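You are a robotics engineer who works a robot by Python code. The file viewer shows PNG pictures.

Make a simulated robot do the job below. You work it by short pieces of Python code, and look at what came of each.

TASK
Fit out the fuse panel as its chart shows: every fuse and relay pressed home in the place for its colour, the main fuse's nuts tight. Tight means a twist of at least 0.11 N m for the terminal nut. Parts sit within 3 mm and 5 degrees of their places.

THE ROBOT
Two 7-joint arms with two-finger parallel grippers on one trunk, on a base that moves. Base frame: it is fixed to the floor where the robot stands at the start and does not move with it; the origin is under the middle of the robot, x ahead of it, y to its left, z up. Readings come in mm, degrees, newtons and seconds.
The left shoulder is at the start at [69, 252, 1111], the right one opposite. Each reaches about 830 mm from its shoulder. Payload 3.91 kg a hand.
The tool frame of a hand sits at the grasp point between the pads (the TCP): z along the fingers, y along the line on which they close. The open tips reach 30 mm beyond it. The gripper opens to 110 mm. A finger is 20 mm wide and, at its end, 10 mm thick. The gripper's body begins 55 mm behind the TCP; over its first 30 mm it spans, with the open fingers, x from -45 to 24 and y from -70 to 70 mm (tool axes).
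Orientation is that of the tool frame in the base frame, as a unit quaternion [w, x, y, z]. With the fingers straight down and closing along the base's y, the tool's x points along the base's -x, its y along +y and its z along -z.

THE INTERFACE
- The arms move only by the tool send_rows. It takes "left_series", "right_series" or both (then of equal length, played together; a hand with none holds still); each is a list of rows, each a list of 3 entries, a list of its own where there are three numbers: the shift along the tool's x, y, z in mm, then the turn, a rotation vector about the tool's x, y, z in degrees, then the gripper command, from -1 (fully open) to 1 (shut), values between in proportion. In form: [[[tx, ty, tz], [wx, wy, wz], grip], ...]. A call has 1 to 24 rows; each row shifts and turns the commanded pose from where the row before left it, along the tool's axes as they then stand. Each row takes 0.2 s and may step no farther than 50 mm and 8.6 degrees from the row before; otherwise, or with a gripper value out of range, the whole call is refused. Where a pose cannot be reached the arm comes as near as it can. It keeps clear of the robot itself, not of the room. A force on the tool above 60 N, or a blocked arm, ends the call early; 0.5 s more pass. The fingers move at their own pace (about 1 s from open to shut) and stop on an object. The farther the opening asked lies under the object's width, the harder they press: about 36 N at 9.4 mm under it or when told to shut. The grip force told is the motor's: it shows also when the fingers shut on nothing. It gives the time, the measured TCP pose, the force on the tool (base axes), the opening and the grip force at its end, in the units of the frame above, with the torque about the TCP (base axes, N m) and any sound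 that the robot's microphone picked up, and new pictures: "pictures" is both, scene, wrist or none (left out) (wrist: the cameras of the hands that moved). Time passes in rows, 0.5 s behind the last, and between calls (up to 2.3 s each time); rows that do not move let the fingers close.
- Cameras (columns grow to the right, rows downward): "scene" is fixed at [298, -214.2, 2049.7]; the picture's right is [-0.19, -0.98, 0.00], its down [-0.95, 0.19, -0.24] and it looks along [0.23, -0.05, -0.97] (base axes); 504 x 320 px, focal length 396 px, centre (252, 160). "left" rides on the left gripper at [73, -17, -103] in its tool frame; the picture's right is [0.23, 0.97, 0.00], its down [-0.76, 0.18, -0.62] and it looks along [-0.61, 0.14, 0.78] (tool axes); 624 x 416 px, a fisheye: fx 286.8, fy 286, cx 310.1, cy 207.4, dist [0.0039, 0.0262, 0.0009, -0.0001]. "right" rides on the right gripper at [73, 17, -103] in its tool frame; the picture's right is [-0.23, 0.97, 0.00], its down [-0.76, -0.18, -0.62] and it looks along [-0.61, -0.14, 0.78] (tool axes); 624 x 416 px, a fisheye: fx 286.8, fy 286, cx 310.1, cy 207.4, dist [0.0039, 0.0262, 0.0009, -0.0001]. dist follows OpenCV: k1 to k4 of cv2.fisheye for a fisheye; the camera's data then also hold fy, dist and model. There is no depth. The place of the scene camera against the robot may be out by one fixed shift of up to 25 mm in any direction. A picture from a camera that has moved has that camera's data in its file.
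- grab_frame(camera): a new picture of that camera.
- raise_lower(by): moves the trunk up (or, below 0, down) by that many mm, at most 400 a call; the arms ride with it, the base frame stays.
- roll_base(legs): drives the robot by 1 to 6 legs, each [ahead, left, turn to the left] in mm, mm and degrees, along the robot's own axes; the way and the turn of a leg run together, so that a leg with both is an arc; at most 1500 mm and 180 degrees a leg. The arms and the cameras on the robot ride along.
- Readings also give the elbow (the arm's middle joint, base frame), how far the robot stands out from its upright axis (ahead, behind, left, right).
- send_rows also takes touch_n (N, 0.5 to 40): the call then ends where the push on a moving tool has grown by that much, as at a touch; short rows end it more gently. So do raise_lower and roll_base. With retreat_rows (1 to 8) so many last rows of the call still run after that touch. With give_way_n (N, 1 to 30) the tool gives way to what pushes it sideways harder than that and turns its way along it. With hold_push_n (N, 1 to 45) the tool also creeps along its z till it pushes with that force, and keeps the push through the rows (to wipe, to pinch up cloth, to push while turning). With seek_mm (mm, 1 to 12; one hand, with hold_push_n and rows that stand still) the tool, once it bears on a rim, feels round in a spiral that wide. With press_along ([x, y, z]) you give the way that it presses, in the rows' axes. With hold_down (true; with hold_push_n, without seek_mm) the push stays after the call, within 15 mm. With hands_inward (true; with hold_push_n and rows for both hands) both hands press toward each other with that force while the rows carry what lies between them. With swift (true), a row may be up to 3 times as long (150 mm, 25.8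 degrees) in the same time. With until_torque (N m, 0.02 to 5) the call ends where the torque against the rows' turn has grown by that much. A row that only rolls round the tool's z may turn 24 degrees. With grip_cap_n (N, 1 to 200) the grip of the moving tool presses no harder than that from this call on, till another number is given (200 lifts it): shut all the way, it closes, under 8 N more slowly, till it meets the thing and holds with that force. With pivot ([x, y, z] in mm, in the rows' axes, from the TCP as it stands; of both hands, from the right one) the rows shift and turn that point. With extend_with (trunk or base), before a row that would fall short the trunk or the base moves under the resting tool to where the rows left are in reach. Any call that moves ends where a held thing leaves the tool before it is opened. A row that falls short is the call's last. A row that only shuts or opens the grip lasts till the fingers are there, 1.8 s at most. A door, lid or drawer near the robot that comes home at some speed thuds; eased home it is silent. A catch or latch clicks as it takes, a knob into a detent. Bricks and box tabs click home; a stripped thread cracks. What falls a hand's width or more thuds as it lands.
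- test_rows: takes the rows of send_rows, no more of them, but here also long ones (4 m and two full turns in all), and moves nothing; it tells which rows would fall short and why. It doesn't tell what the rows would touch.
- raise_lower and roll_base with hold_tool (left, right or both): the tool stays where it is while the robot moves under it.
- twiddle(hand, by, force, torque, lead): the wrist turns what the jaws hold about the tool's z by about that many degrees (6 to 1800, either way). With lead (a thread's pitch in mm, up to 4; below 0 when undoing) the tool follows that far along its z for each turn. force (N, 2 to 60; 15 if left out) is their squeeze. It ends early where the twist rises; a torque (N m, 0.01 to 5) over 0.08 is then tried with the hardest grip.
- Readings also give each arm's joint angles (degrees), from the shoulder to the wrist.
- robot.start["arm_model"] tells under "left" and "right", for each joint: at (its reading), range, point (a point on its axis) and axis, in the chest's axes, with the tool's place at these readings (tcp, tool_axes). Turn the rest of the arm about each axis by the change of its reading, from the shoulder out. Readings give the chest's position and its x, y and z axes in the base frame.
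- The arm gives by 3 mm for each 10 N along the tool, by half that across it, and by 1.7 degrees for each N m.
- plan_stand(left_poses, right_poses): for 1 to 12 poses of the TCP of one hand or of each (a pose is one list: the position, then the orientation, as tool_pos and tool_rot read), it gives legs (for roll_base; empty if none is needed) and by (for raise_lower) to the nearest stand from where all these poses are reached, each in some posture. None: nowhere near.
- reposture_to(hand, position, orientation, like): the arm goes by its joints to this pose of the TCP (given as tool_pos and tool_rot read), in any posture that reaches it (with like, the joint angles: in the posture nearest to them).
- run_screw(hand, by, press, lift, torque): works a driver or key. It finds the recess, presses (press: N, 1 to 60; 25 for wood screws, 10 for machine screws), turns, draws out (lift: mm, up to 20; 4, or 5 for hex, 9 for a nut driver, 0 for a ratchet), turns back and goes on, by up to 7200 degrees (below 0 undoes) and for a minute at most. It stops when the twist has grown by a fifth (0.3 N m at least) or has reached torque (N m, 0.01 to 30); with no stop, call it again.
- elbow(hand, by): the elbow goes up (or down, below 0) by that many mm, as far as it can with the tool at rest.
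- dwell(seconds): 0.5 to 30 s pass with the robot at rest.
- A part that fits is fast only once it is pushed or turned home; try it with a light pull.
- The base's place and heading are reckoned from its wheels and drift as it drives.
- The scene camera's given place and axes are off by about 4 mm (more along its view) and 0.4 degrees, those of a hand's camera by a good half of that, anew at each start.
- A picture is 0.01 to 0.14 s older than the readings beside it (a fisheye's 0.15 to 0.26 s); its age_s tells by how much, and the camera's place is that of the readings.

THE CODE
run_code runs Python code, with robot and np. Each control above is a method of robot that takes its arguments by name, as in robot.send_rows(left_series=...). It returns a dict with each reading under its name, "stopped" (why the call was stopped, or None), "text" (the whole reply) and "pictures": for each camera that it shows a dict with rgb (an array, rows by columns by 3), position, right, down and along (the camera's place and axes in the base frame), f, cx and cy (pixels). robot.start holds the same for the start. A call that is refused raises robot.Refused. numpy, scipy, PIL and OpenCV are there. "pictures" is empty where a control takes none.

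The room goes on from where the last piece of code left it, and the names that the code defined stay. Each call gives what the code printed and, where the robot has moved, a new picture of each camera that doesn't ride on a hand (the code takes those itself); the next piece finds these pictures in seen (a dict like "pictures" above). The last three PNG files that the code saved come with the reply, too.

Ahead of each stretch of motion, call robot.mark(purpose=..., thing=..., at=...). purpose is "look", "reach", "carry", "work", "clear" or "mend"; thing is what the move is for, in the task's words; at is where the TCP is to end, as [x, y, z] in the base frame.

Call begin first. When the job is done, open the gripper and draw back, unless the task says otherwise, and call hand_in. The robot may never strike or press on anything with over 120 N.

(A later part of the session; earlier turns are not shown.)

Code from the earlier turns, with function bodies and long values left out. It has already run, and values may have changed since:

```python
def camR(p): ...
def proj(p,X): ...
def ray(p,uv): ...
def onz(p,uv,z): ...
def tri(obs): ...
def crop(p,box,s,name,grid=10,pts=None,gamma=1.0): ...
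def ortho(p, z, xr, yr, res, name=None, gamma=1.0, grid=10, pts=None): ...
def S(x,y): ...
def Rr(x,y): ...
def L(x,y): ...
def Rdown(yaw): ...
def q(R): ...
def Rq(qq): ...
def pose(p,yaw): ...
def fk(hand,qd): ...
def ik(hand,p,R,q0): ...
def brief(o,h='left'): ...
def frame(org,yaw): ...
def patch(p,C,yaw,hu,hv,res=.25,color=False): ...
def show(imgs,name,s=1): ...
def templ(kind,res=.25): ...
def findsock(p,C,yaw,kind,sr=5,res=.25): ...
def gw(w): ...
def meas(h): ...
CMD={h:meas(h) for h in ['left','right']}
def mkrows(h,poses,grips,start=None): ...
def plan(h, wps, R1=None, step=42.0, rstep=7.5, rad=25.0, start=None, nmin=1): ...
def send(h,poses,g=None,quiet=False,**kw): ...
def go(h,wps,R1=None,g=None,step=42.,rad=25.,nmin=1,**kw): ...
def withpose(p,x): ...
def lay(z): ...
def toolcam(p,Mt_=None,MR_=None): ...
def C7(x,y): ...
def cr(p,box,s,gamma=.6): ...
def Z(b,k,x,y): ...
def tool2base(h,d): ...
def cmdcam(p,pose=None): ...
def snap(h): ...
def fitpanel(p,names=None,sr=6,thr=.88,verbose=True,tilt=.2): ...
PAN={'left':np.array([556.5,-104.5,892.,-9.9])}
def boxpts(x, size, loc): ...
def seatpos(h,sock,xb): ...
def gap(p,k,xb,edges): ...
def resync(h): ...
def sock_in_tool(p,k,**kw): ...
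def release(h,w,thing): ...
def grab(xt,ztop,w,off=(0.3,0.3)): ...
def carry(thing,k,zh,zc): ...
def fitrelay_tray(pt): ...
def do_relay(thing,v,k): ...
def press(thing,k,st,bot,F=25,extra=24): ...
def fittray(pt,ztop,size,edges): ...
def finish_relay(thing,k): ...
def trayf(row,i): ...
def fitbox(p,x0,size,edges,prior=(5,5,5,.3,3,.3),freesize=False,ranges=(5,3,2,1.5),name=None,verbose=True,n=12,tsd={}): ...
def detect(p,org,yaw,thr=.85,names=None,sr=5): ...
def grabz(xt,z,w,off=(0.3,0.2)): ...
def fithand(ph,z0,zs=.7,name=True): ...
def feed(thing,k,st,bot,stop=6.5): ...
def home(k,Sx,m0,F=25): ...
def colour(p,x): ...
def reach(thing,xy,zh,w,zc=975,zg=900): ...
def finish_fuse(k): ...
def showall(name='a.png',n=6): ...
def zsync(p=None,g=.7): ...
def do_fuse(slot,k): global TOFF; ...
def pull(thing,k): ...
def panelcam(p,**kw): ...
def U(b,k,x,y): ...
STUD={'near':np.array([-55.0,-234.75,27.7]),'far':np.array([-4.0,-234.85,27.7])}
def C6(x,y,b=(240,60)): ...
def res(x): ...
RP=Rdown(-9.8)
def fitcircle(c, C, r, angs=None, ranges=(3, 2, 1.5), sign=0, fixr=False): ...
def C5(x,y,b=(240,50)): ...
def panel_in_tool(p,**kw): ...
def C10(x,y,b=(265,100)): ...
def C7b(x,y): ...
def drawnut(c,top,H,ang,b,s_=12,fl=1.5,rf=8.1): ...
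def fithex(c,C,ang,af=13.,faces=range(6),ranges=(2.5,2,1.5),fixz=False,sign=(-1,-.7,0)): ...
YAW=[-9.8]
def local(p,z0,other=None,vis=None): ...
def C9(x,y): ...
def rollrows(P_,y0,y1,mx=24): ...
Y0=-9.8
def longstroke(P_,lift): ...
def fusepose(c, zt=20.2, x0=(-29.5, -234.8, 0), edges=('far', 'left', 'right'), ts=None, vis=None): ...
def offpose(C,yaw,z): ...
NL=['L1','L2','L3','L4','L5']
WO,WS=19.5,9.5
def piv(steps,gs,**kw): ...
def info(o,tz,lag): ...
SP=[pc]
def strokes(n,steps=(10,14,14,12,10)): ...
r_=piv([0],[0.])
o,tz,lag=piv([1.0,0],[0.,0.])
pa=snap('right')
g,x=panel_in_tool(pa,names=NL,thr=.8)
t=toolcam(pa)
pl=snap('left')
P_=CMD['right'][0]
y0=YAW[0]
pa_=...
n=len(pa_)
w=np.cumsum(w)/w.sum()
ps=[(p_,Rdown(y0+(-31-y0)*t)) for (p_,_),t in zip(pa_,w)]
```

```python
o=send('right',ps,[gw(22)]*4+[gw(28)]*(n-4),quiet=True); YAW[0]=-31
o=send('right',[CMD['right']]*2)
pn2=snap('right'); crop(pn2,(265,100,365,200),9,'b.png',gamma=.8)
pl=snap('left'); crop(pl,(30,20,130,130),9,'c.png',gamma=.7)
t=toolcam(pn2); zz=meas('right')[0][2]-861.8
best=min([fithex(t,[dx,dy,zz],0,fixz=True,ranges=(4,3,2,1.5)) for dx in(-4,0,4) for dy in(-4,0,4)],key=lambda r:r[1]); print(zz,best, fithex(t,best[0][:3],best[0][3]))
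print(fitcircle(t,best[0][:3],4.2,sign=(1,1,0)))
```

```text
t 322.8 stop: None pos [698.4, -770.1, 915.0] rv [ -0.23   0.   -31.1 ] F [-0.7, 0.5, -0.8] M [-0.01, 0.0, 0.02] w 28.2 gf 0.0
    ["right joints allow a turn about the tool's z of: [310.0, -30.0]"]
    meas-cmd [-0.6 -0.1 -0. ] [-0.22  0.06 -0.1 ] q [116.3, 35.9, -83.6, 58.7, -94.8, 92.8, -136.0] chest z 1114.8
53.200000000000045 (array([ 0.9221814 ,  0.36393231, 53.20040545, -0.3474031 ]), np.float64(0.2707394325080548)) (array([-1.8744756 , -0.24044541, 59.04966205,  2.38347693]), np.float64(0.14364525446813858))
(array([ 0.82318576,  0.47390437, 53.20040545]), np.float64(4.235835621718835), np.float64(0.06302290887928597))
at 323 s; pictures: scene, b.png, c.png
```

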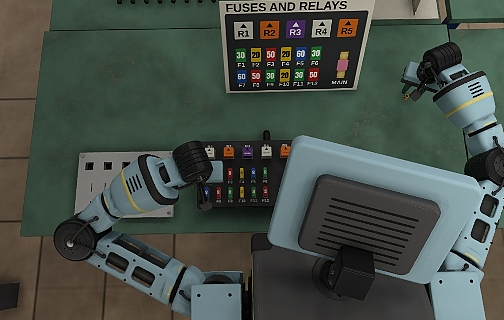

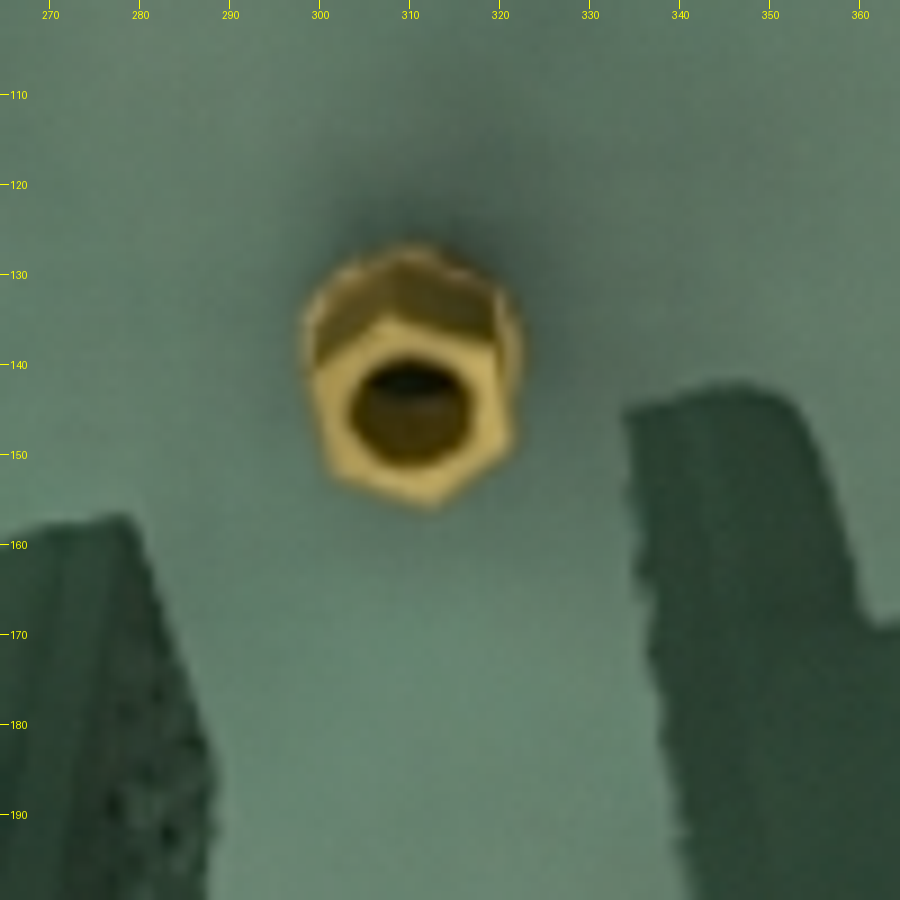

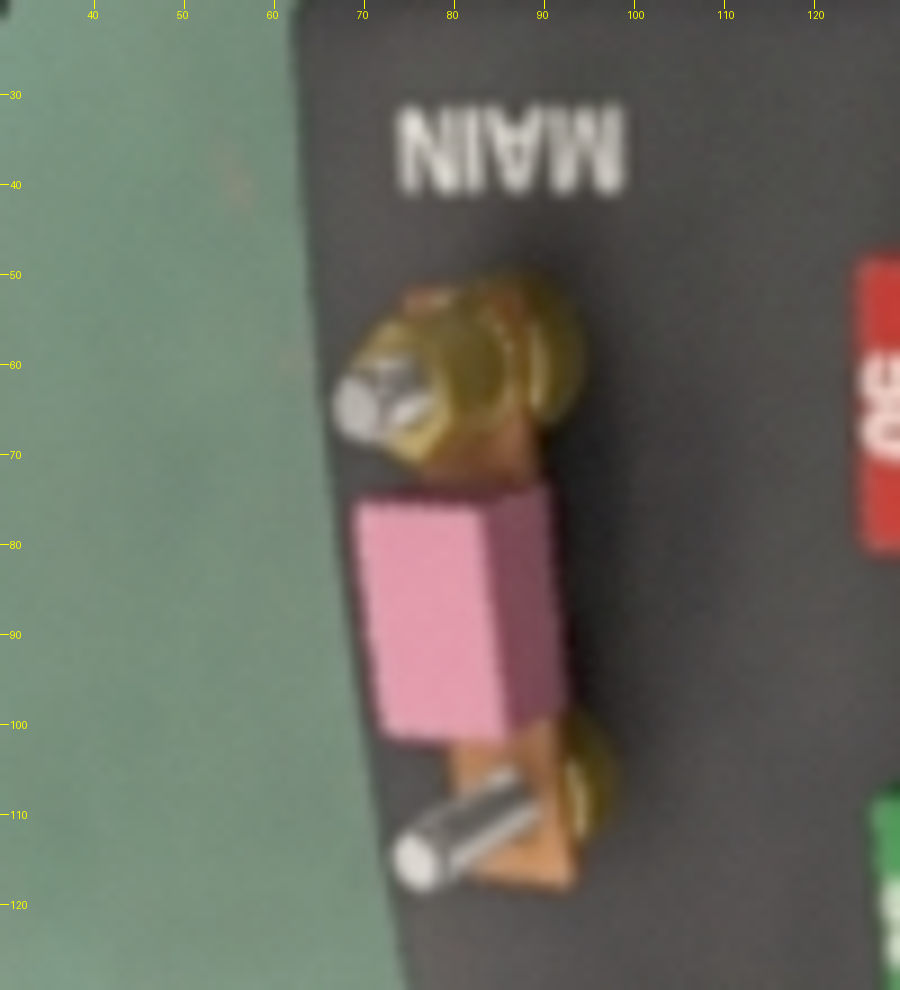

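```python
T=tool2base('right',[.65,.42,27.8]); RN=Rdown(-31.5)
robot.mark(purpose='reach',thing='far terminal nut',at=T.tolist())
ps=plan('right',[T+[0,0,15],T],RN,step=16,nmin=3,rad=8)
o=send('right',ps+[ps[-1]]*2,gw(21))
pg0=snap('right'); print('open',fithex(toolcam(pg0),[0,0,27],0),fitcircle(toolcam(pg0),[0,0,25.8],4.2,sign=(1,1,0)))
o=send('right',[CMD['right']],gw(7))
pg=snap('right')
assert 11<o['right_grip_width']<14
PAN['right']=np.array([558.,-105.8,895.3,-9.9])
pf=frame(PAN['right'][:3],PAN['right'][3]); M=pf(*STUD['far'][:2])
robot.mark(purpose='carry',thing='terminal nut to the far stud',at=[M[0],M[1],958])
P_=CMD['right'][0]
ps=plan('right',[[P_[0],P_[1],950],[M[0],M[1]-60,988],[M[0],M[1],988],[M[0],M[1],970]],RP,step=42,rad=40); ps+=[ps[-1]]*2
o=send('right',ps); YAW[0]=Y0
ph=snap('right'); crop(ph,(265,100,365,200),9,'b.png',gamma=.7)
show([cr(pg0,(270,120,350,210),7,.8),cr(pg,(270,120,350,210),7,.8)],'c.png')
g,x=panel_in_tool(ph); print(g(STUD['far']))
for p in (pg,ph): print(fitcircle(toolcam(p),[0,0,25.8],4.2,sign=(1,1,0),angs=np.arange(70,291,10)))
```

```text
t 323.9 stop: None pos [696.0, -769.1, 887.3] rv [ -0.35   0.   -31.58] F [-0.9, 0.5, 0.0] M [0.0, 0.05, 0.01] w 21.1 gf 0.1
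    ["right joints allow a turn about the tool's z of: [310.0, -30.0]"]
    meas-cmd [-2.66  0.21  0.1 ] [-0.33  0.09 -0.08] q [113.8, 36.1, -84.0, 59.2, -95.5, 90.2, -135.2] chest z 1114.8
open (array([-4.32315708, -0.8942416 , 32.67092243,  1.92580956]), np.float64(0.21152701309016156)) (array([-0.42192056,  0.10561939, 25.8       ]), np.float64(4.2651152801242835), np.float64(0.10008408682852617))
t 324.5 stop: None pos [696.0, -769.2, 887.3] rv [ -0.35   0.   -31.58] F [0.3, -0.1, -0.3] M [0.02, 0.0, 0.0] w 12.3 gf 21.9
    ["right joints allow a turn about the tool's z of: [310.0, -30.0]"]
    meas-cmd [-2.66  0.11  0.1 ] [-0.33  0.09 -0.08] q [113.8, 36.1, -84.0, 59.2, -95.5, 90.2, -135.2] chest z 1114.8
t 328.1 stop: None pos [514.6, -337.1, 968.7] rv [-0.11 -0.11 -9.87] F [0.5, 0.1, -0.3] M [-0.03, -0.02, 0.01] w 12.3 gf 21.4
    ["right joints allow a turn about the tool's z of: [270.0, -80.0]"]
    meas-cmd [ 0.92 -0.63 -1.3 ] [-0.12 -0.1  -0.07] q [121.6, 3.7, -83.1, 100.3, -86.6, 96.6, -83.0] chest z 1115.2
panel [ 5.5666e+02 -1.0450e+02  8.9647e+02 -9.7100e+00  2.0000e-01 -2.0000e-02] n ['L1', 'L2', 'L3', 'L4', 'L5', 'LM'] rms px 0.03
[ 0.75624885  0.94574745 46.64244652]
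(array([-0.87651306,  0.23395412, 25.8       ]), np.float64(4.112417080765636), np.float64(0.0750689668688408))
(array([-0.9139313,  0.1735688, 25.8      ]), np.float64(4.101238334965227), np.float64(0.18609952123070697))
at 328 s; pictures: scene, b.png, c.png
```

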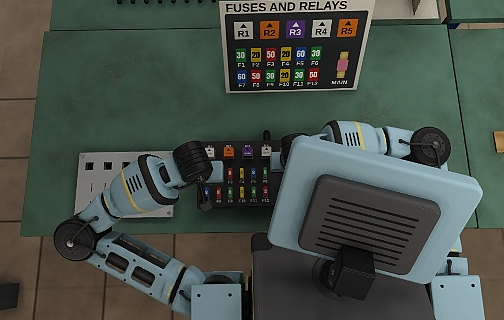

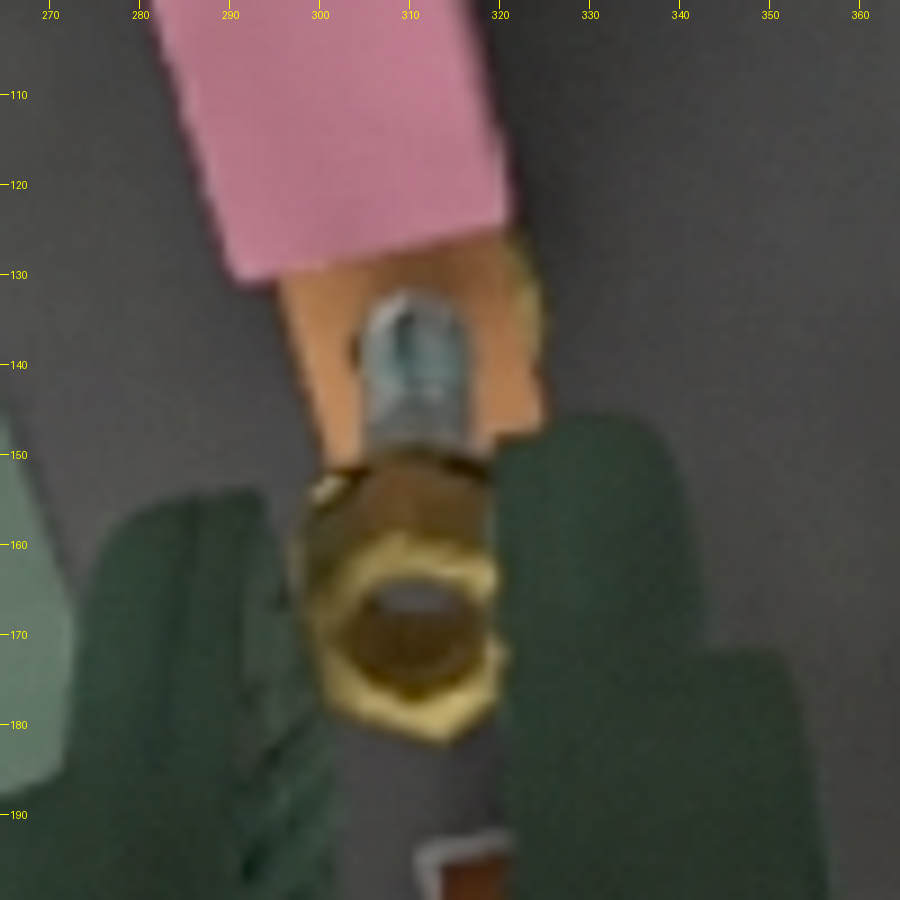

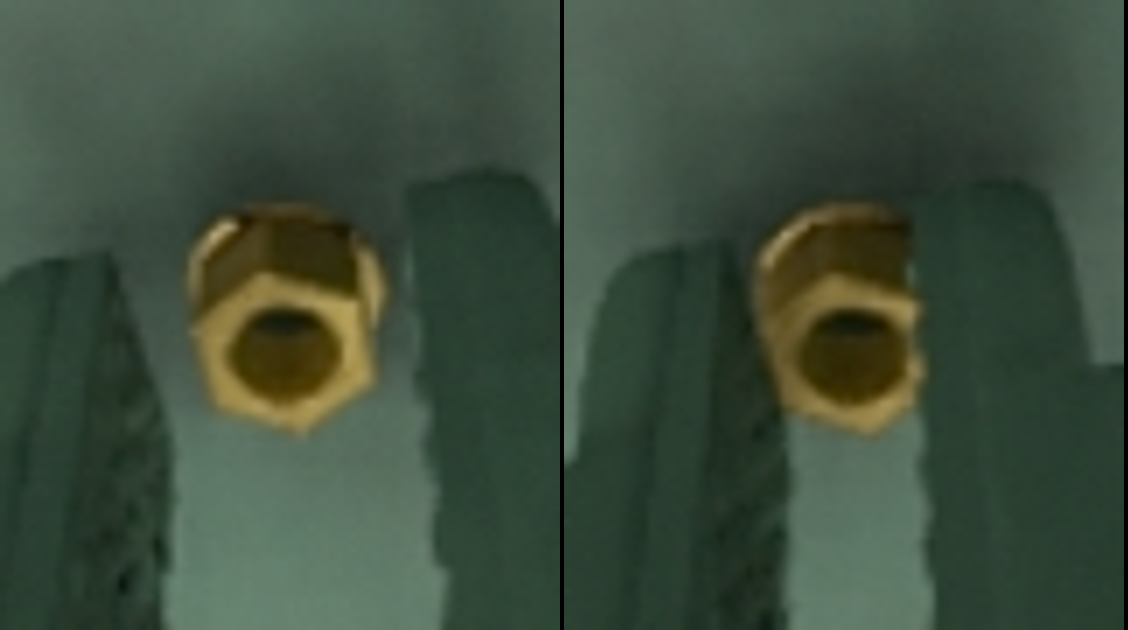

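```python
t=toolcam(ph); print('shaft px',proj(t,[g([-4,-234.85,z]) for z in (10,18,27.7)]).round(1))
Sx=tool2base('right',[1.4,0.8,46.64-36]); m0=meas('right')[0]-CMD['right'][0]
robot.mark(purpose='carry',thing='terminal nut onto the far stud',at=Sx.tolist())
o=send('right',[(Sx+[0,0,dz],RP) for dz in (8,5,2,0,-2,-4,-6,-8,-10)],touch_n=3)
hgt=meas('right')[0]-m0-Sx; print('over stud top',hgt.round(1))
CMD['right']=(Sx+[0,0,hgt[2] if o['stopped'] else -10],RP)
pj=snap('right'); crop(pj,(265,100,365,200),9,'b.png',gamma=.7)
g,x=panel_in_tool(pj); print('stud top in tool',g(STUD['far']).round(2))
```

```text
shaft px [[311.1 137.8]
 [311.1 143.1]
 [311.1 150.2]]
t 329.6 stop: stopped in row 5 (right hand): the force on the tool changed by as much as was asked; the commanded pose now lies on the row's line, as far along as the tool got pos [511.8, -334.9, 959.4] rv [-0.11 -0.11 -9.87] F [-0.6, 0.6, -0.1] M [-0.02, -0.01, -0.01] w 12.3 gf 21.6
    ["right joints allow a turn about the tool's z of: [250.0, -90.0]", "stopped in row 5 (right hand): the force on the tool changed by as much as was asked; the commanded pose now lies on the row's line, as far along as the tool got"]
    meas-cmd [-0.64  0.54 10.04] [-0.12 -0.1  -0.07] q [120.8, 3.6, -83.9, 100.7, -87.5, 96.0, -82.6] chest z 1115.2
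over stud top [-1.6  1.2  1.3]
panel [ 5.5728e+02 -1.0499e+02  8.9708e+02 -9.7000e+00  2.8000e-01 -3.0000e-02] n ['L1', 'L2', 'L3', 'L4', 'L5', 'LM'] rms px 0.03
stud top in tool [-1.39 -0.27 37.07]
at 330 s; pictures: scene, b.png
```

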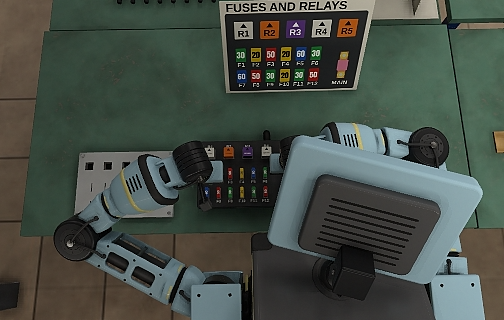

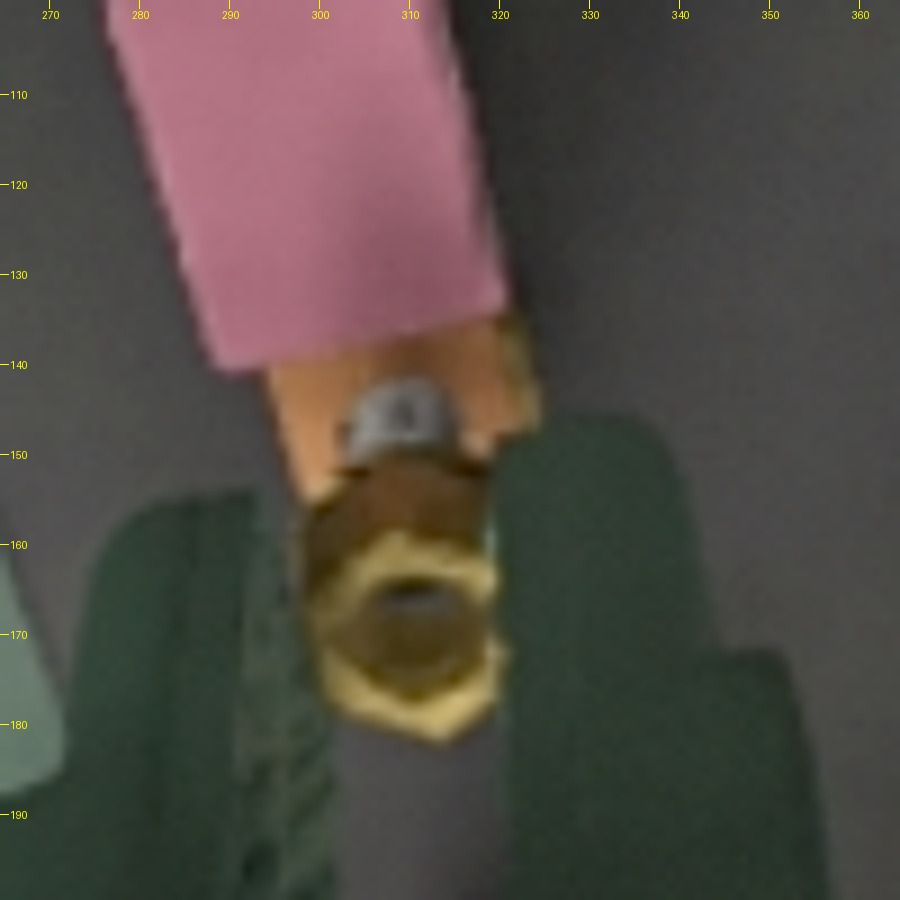

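```python
P_=tool2base('right',[-.5,-.4,0]); C_=P_+RP.apply([-.8,0,0])
robot.mark(purpose='work',thing='screw the far terminal nut on',at=(P_-[0,0,12]).tolist())
steps=[8,14]+[18]*11+[12,8]
rows=[[[-.5,-.4,0],[0,0,0],gw(7)]]+[[[0,0,0],[0,0,d],gw(7)] for d in steps]+[[[0,0,0],[0,0,0],gw(7)]]
z_start=meas('right')[0][2]
o=robot.send_rows(right_series=rows,hold_push_n=4,until_torque=0.12,pivot=[-.8,0,0]); brief(o,'right')
dz=meas('right')[0][2]-z_start; print('dz',dz)
YAW[0]=Y0-240; CMD['right']=(C_-Rdown(YAW[0]).apply([-.8,0,0])+[0,0,dz],Rdown(YAW[0]))
pk=snap('right'); crop(pk,(0,0,624,416),2,'a.png',grid=0); crop(pk,(265,100,365,200),9,'b.png',gamma=.7)
pl=snap('left'); crop(pl,(30,20,130,130),9,'c.png',gamma=.7)
```

```text
t 333.3 stop: None pos [514.6, -337.7, 949.5] rv [ -0.13   0.13 109.95] F [-1.1, -2.7, 2.5] M [-0.03, 0.04, 0.03] w 12.3 gf 21.3
    ["right joints allow a turn about the tool's z of: [10.0, -320.0]"]
dz -9.899999999999977
at 333 s; pictures: scene, a.png, b.png, c.png
```

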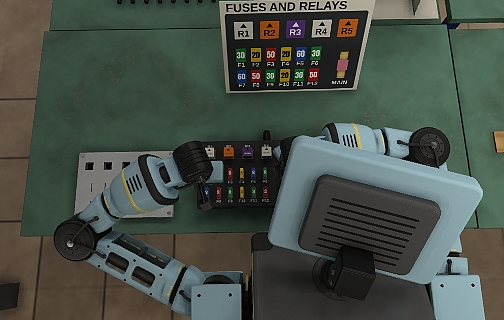

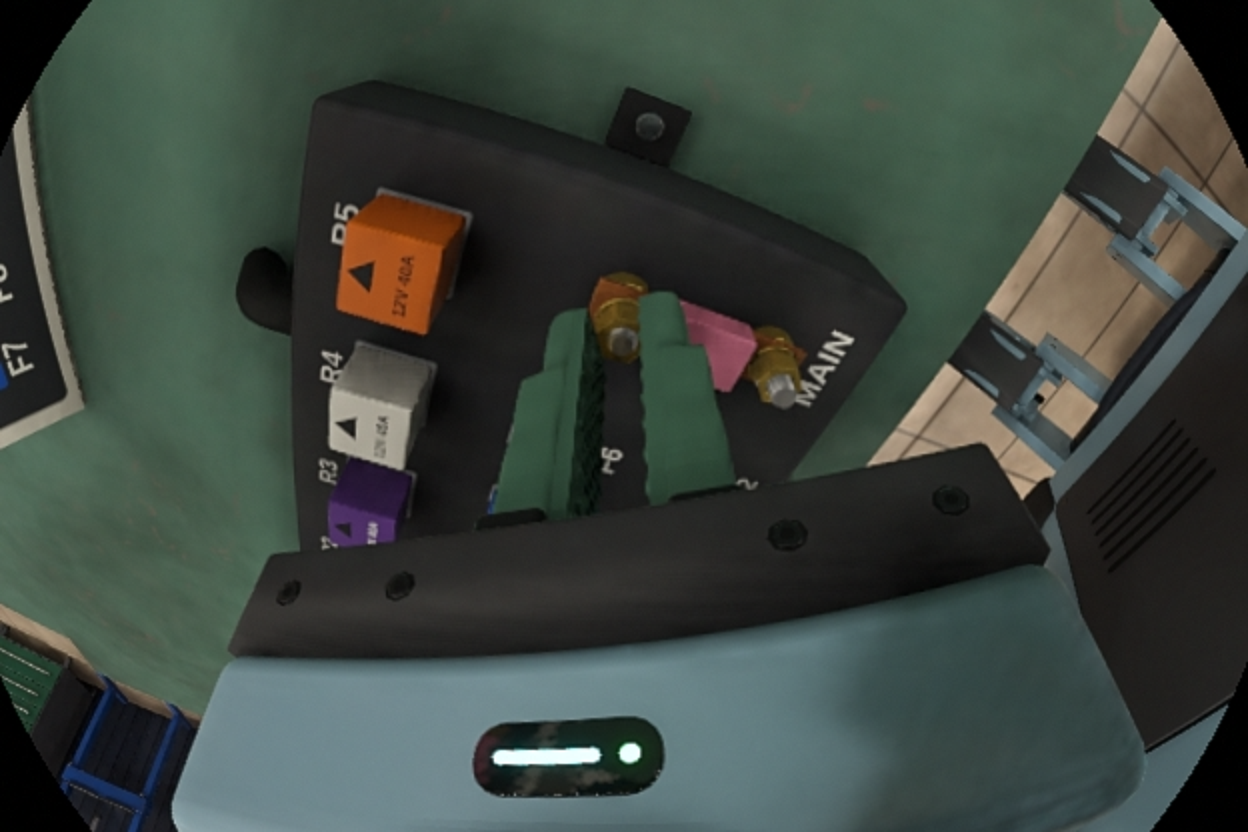

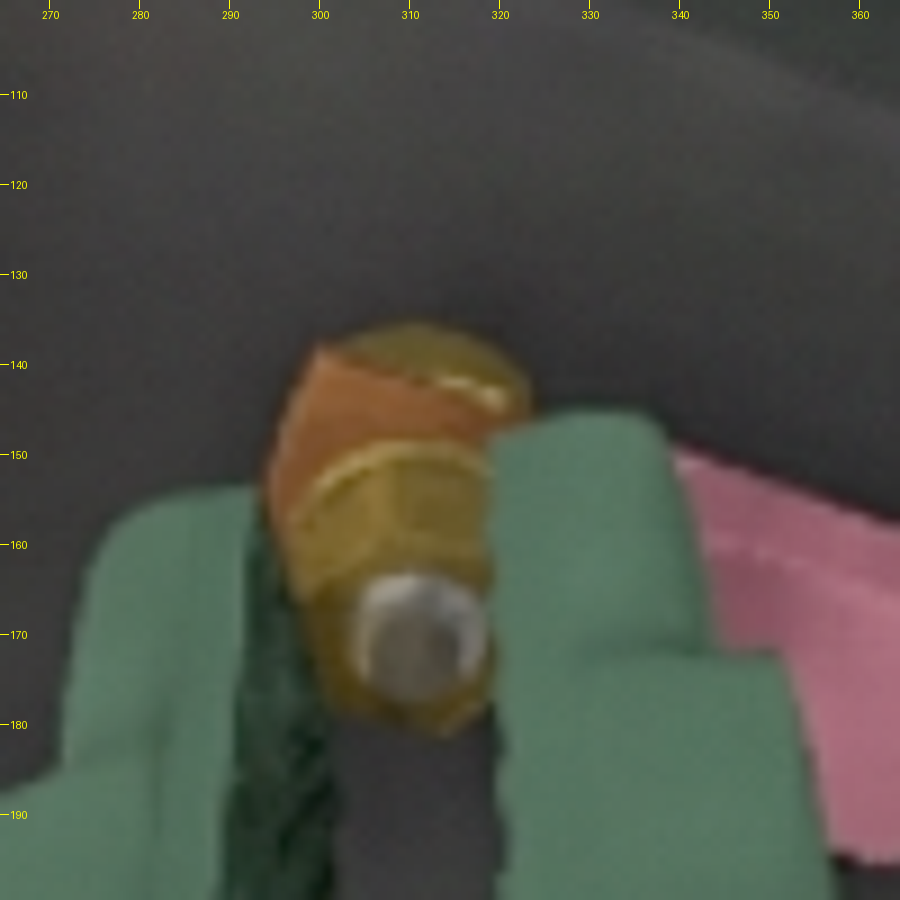

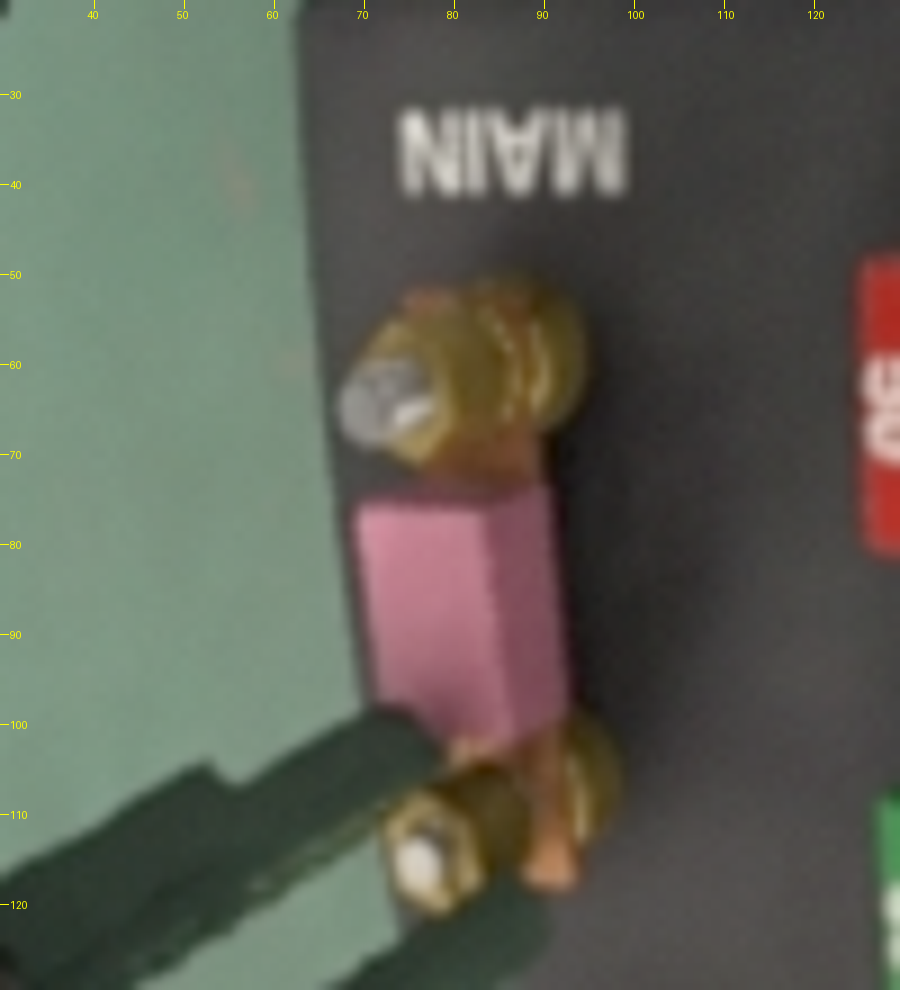

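```python
CMD['right']=(CMD['right'][0]-[0,0,1.2],CMD['right'][1])
def windback(P_,y1):
    send('right',[CMD['right']],gw(19.5),quiet=True)
    ps=[(P_,CMD['right'][1])]+rollrows(P_,YAW[0],y1); ps+=[ps[-1]]*2
    o=send('right',ps,gw(19.5)); YAW[0]=y1
    p=snap('right'); return p
P_=np.array([C_[0],C_[1],CMD['right'][0][2]+2.2])
pa=windback(P_,Y0+60)
crop(pa,(0,0,624,416),2,'a.png',grid=0)
g,x=panel_in_tool(pa,thr=.85); S_=g(STUD['far']); print('far',S_.round(2))
crop(pa,(265,100,365,200),9,'b.png',gamma=.7,pts=proj(toolcam(pa),[S_,g(STUD['near'])]))
```

```text
t 337.7 stop: None pos [513.3, -335.7, 948.9] rv [ 0.    0.12 50.31] F [0.0, -0.5, 0.1] M [-0.01, 0.02, 0.0] w 19.4 gf 0.0
    ["right joints allow a turn about the tool's z of: [310.0, -20.0]"]
    meas-cmd [-0.35  0.35 -2.9 ] [-0.05  0.1   0.11] q [118.2, 3.6, -83.3, 100.7, -89.8, 96.7, -143.0] chest z 1115.2
panel [ 5.5513e+02 -1.0491e+02  8.9801e+02 -9.1900e+00  1.0000e-02  6.0000e-02] n ['L5', 'L6', 'L9', 'L10', 'L11', 'L12', 'LM'] rms px 0.07
far [ 1.000e-02 -9.000e-02  2.611e+01]
at 338 s; pictures: scene, a.png, b.png
```

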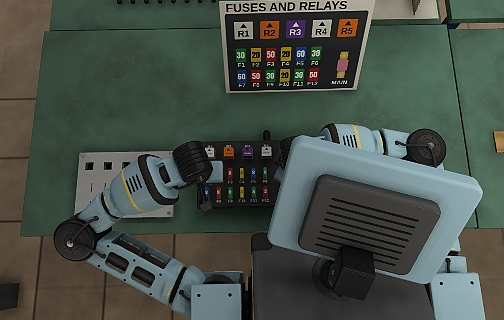

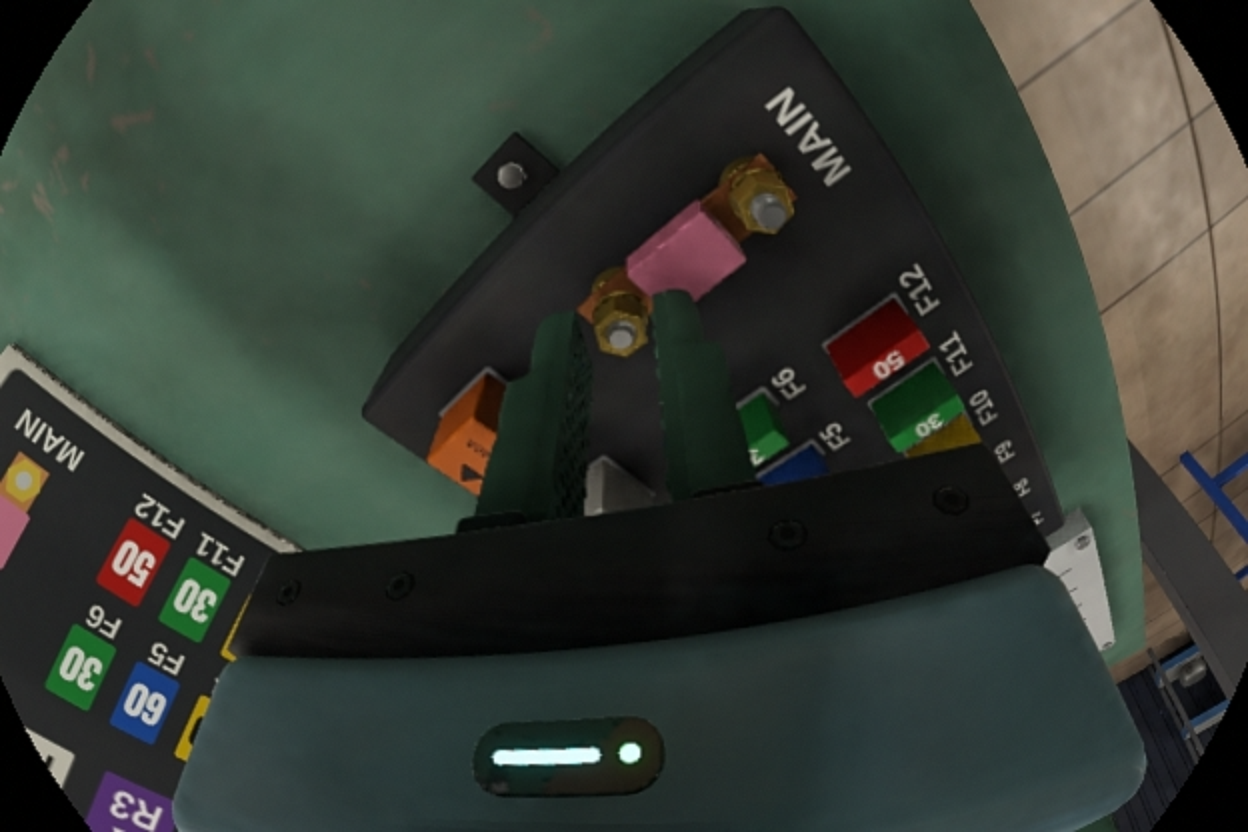

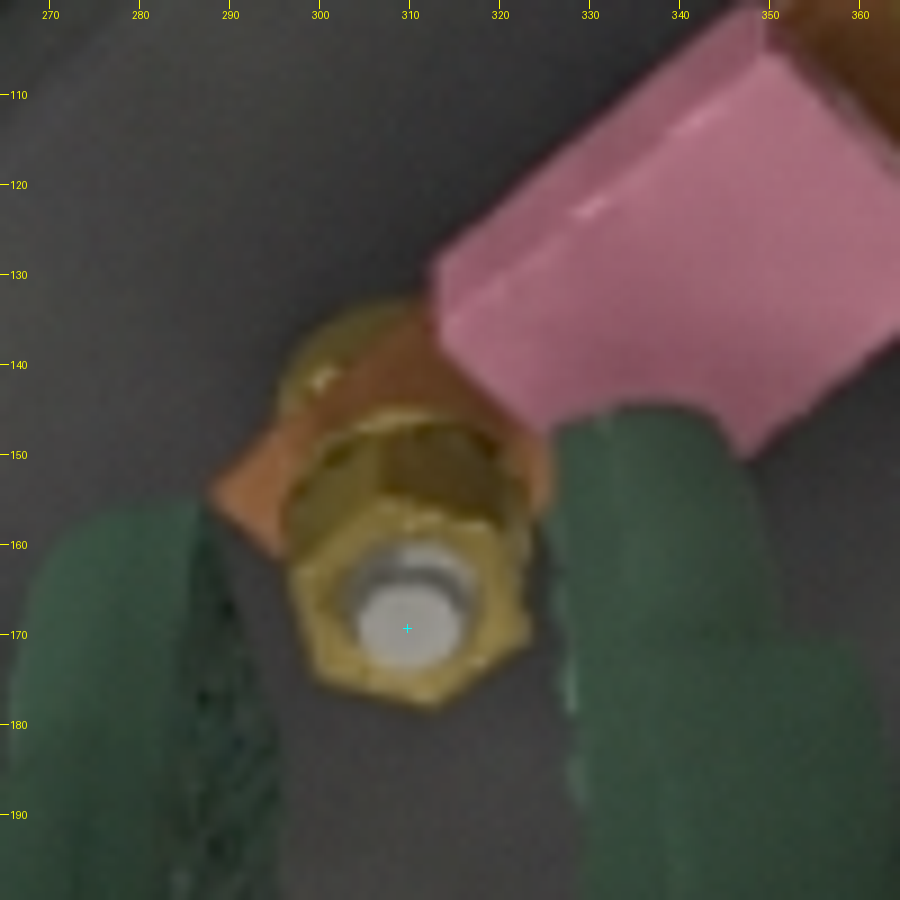

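```python
def longstroke(S_,ztop):
    P_=tool2base('right',[S_[0],S_[1],S_[2]-ztop])
    o=send('right',[(P_,CMD['right'][1])]*2,gw(17),quiet=True)
    o=send('right',[CMD['right']],gw(8.5),quiet=True); print('grip',o['right_grip_width'],o['right_grasp_force'],o['right_contact_force'])
    assert 11.5<o['right_grip_width']<13.5
    ps=rollrows(P_,YAW[0],Y0-240); o=send('right',ps+[ps[-1]],until_torque=0.12); YAW[0]=Y0-240
    assert not o['stopped']
    return P_
P_=longstroke(S_,24.9)
pk=snap('right')
pa=windback(P_+[0,0,.5],Y0+60)
g,x=panel_in_tool(pa,thr=.85); S_=g(STUD['far']); print('far',S_.round(2))
show([cr(p,(265,115,355,195),8,.7) for p in (pk,pa)],'b.png')
t=toolcam(pa)
for dz in (2,3,4): print(dz,fithex(t,S_+[0,0,dz],0,fixz=True,faces=[1,2,3,4]))
```

```text
grip 12.6 14.0 [-1.6, 1.0, -0.4]
t 342.4 stop: None pos [513.0, -335.0, 945.4] rv [ -0.    -0.13 109.95] F [-2.6, 0.6, -0.4] M [0.04, 0.08, 0.02] w 12.6 gf 14.0
    ["right joints allow a turn about the tool's z of: [10.0, -320.0]"]
    meas-cmd [-0.71  1.11 -5.19] [ 0.09 -0.07 -0.25] q [119.7, 3.8, -85.2, 100.9, -88.8, 94.6, 157.4] chest z 1115.2
t 346.8 stop: None pos [513.3, -336.3, 947.0] rv [ 0.   -0.12 50.31] F [0.2, 0.2, -0.1] M [-0.01, 0.01, 0.02] w 19.1 gf 0.1
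    ["right joints allow a turn about the tool's z of: [310.0, -20.0]"]
    meas-cmd [-0.41 -0.19 -4.09] [ 0.05 -0.1   0.11] q [118.2, 3.8, -83.4, 100.9, -90.0, 96.5, -143.0] chest z 1114.9
panel [ 5.5480e+02 -1.0453e+02  8.9821e+02 -9.1400e+00 -3.0000e-02  1.9000e-01] n ['L5', 'L6', 'L8', 'L9', 'L10', 'L11', 'L12', 'LM'] rms px 0.09
far [-0.23  0.28 24.93]
2 (array([ 0.98374191,  0.64950564, 26.93362962, -2.35492228]), np.float64(0.11881688073250254))
3 (array([ 0.3539012 ,  0.49372247, 27.93359084, -2.48710291]), np.float64(0.09087226125132081))
4 (array([-0.27641369,  0.34350061, 28.93354288, -2.58694078]), np.float64(0.09176786860592195))
at 347 s; pictures: scene, b.png
```

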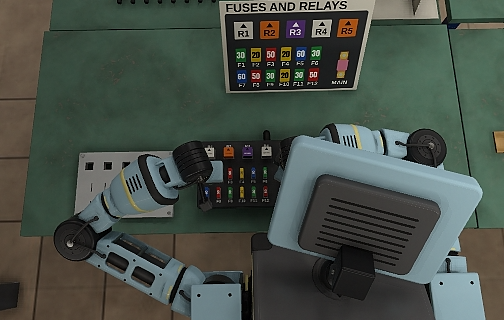

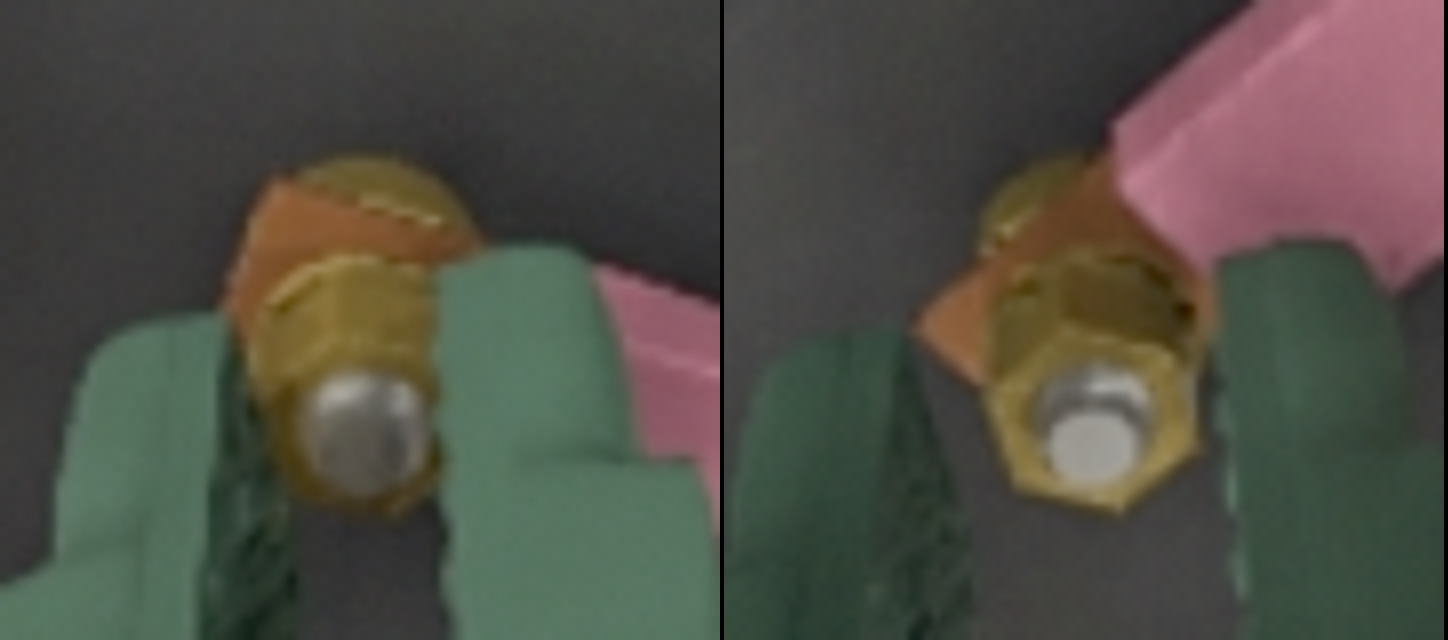

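```python
OFF=6.0
C_=tool2base('right',[S_[0],S_[1],0]); z_=C_[2]+.6
Pm=np.array([C_[0],C_[1],z_]); YC=[Y0+.3]
ps=[(Pm,CMD['right'][1])]+rollrows(Pm,YAW[0],YC[0])+[offpose(C_,YC[0],z_)]*3
o=send('right',ps,gw(19.5)); YAW[0]=YC[0]
pa=snap('right'); g,x=panel_in_tool(pa,thr=.85); S_=g(STUD['far']); print('far',S_.round(2),'near',g(STUD['near']).round(2))
crop(pa,(255,70,375,200),8,'b.png',gamma=.7,pts=proj(toolcam(pa),[S_]))
```

```text
t 348.5 stop: None pos [519.5, -336.4, 948.3] rv [-0.23 -0.11 -9.64] F [-0.7, 0.5, 0.2] M [-0.03, -0.02, 0.02] w 19.1 gf 0.1
    ["right joints allow a turn about the tool's z of: [260.0, -80.0]"]
    meas-cmd [-0.06  0.34 -3.39] [-0.24 -0.1  -0.14] q [119.1, 3.7, -84.1, 99.5, -89.3, 96.0, -84.3] chest z 1115.0
panel [ 5.5700e+02 -1.0500e+02  8.9932e+02 -9.7200e+00  6.0000e-02 -1.0000e-02] n ['L2', 'L3', 'L4', 'L5', 'L6'] rms px 0.03
far [ 6.21 -0.12 24.93] near [57.2   0.18 24.92]
at 349 s; pictures: scene, b.png
```

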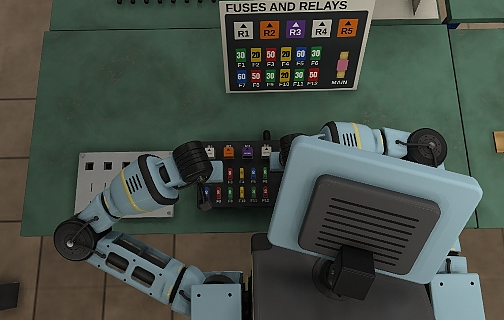

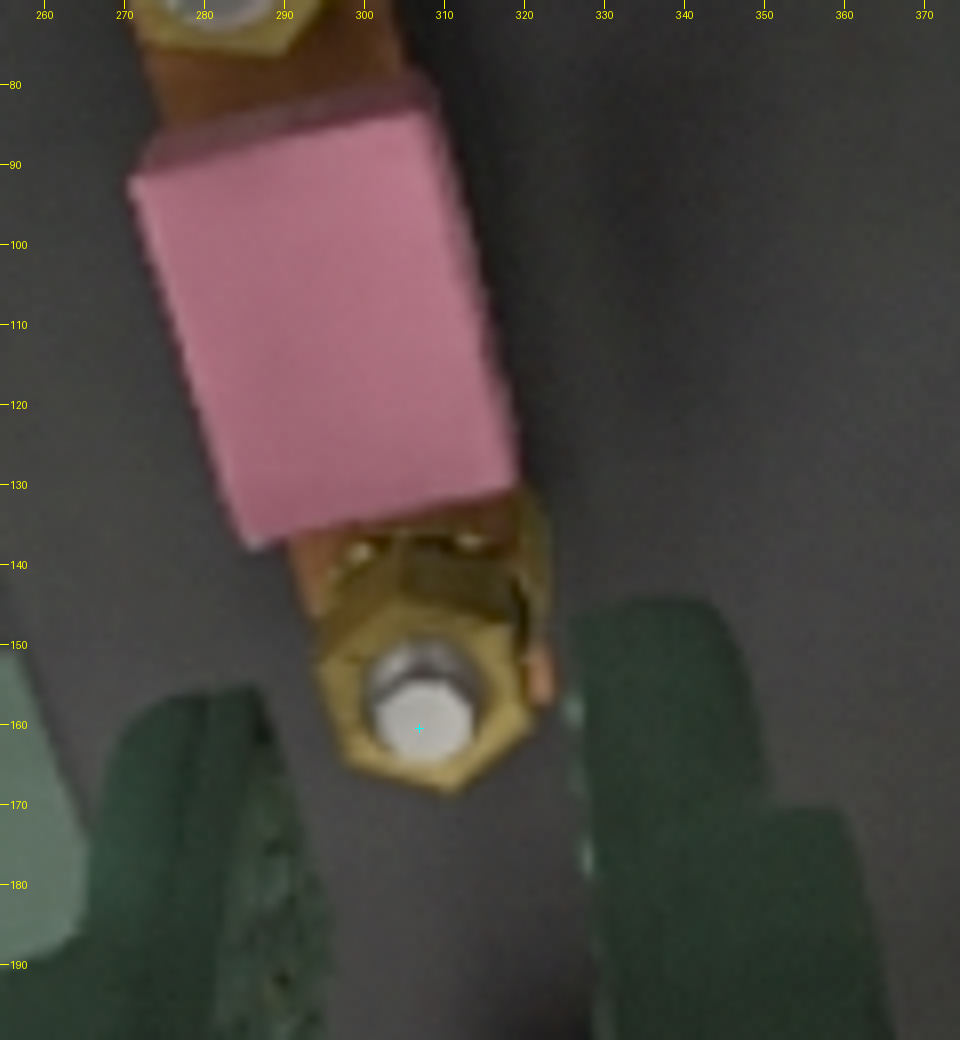

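```python
C_=tool2base('right',[6.4,.1,7.5])
robot.mark(purpose='work',thing='screw the far terminal nut down',at=offpose(C_,YC[0],C_[2])[0].tolist())
o=send('right',[offpose(C_,YC[0],C_[2]+3),offpose(C_,YC[0],C_[2]),offpose(C_,YC[0],C_[2])])
r_=piv([0],[WS]); print(info(*r_)); assert 12<r_[0]['right_grip_width']<13.5
r_=piv([8,11,9],[WS]*3,until_torque=.12); print(info(*r_)); pa=snap('right'); assert not r_[0]['stopped']
SP=[pa]
done=strokes(6)
show([cr(p,(265,105,355,195),6,.7) for p in (SP[0],SP[len(SP)//2],SP[-1])],'b.png'); print(done,len(SP))
```

```text
t 349.4 stop: None pos [518.5, -338.2, 940.8] rv [-0.11 -0.11 -9.52] F [-0.5, 0.3, 0.2] M [0.01, 0.0, 0.02] w 19.1 gf 0.1
    ["right joints allow a turn about the tool's z of: [250.0, -80.0]"]
    meas-cmd [-0.68 -1.62 -3.39] [-0.12 -0.1  -0.02] q [118.4, 3.8, -84.7, 99.8, -90.1, 95.5, -84.2] chest z 1115.0
t 350.0 ang 0.0 tz 0.044 lag 0.0 F [0.5, 0.6, 0.0] w 12.6 gf 13.3 z 940.7  
t 351.0 ang 28.0 tz 0.013 lag 0.1 F [-0.2, 0.7, -0.2] w 12.5 gf 12.9 z 940.6  
t 354.6 ang 28.0 tz 0.008 lag 0.2 F [-2.3, -2.8, -0.2] w 12.6 gf 12.2 z 938.9  
t 358.3 ang 28.0 tz 0.016 lag 0.3 F [-1.1, -2.2, -0.3] w 12.6 gf 12.3 z 939.6  
t 361.8 ang 28.0 tz 0.041 lag 0.1 F [1.8, -3.3, 0.1] w 12.5 gf 12.0 z 940.1  
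t 365.6 ang 28.0 tz -0.064 lag 0.1 F [0.0, -0.8, -3.9] w 12.5 gf 12.7 z 939.1  
t 369.7 ang 28.0 tz 0.003 lag -0.1 F [1.5, -2.6, 3.3] w 12.5 gf 12.3 z 941.2  
t 373.6 ang 28.0 tz 0.033 lag 0.3 F [-1.5, -2.5, -0.5] w 12.5 gf 13.5 z 939.6  
False 7
at 374 s; pictures: scene, b.png
```

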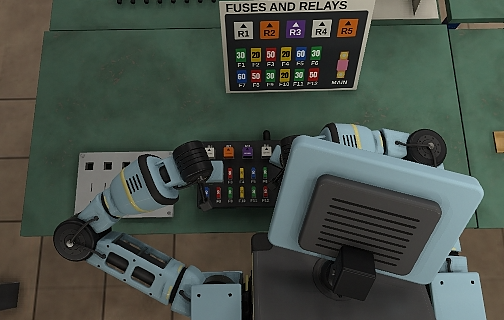

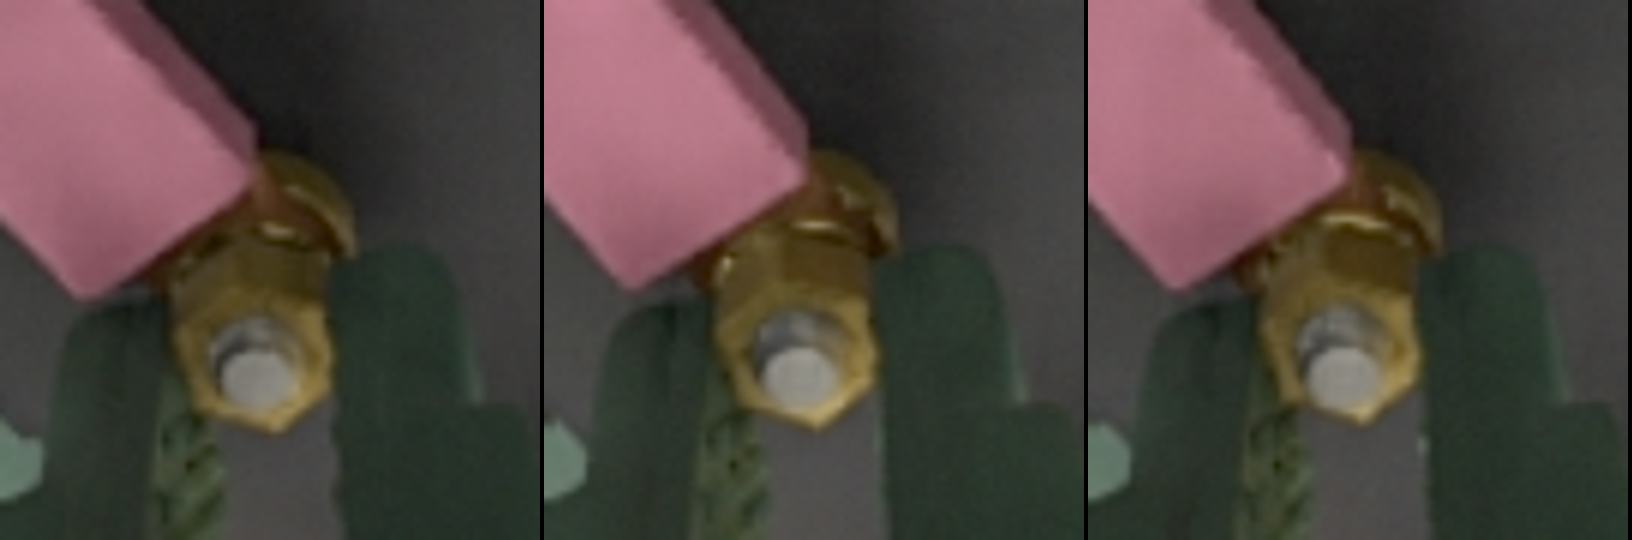

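```python
done=strokes(14)
show([cr(p,(265,105,355,195),6,.7) for p in (SP[0],SP[len(SP)//2],SP[-1])],'b.png'); print(done,len(SP))
pl=snap('left'); crop(pl,(30,20,130,130),9,'c.png',gamma=.7)
```

```text
t 377.1 ang 28.0 tz 0.002 lag 0.3 F [2.4, -3.6, 0.0] w 12.5 gf 12.7 z 939.4  
t 381.2 ang 28.0 tz -0.014 lag 0.1 F [-0.7, -0.3, -2.8] w 12.5 gf 12.8 z 940.7  
t 384.9 ang 28.0 tz -0.007 lag 0.2 F [-0.5, -3.2, 0.6] w 12.6 gf 12.6 z 941.9  
t 388.3 ang 28.0 tz -0.023 lag 0.1 F [-2.3, -1.0, -0.1] w 12.6 gf 12.7 z 943.2  
t 392.2 ang 28.0 tz 0.014 lag 0.3 F [-1.5, -2.2, 0.4] w 12.5 gf 11.8 z 941.9  
t 396.2 ang 28.0 tz -0.027 lag 0.3 F [2.3, -1.1, 0.2] w 12.7 gf 12.5 z 941.4  
t 399.7 ang 28.0 tz -0.019 lag 0.3 F [2.8, 0.1, 0.1] w 12.4 gf 13.3 z 939.9  
t 403.2 ang 28.0 tz 0.041 lag 0.3 F [3.3, -0.2, 0.3] w 12.5 gf 12.1 z 940.8  
t 406.7 ang 28.0 tz 0.022 lag 0.2 F [1.7, -0.9, -0.4] w 12.4 gf 12.0 z 941.7  
t 410.2 ang 28.0 tz -0.048 lag 0.2 F [-5.2, -1.8, 0.4] w 12.4 gf 12.8 z 941.6  
t 413.9 ang 18.6 tz -0.075 lag 0.0 F [-0.4, 1.1, 0.8] w 12.5 gf 12.4 z 941.0 stopped in row 5 (right hand): the torque grew by the amount asked; the commanded pose is now the measured one 
True 18
at 414 s; pictures: scene, b.png, c.png
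```

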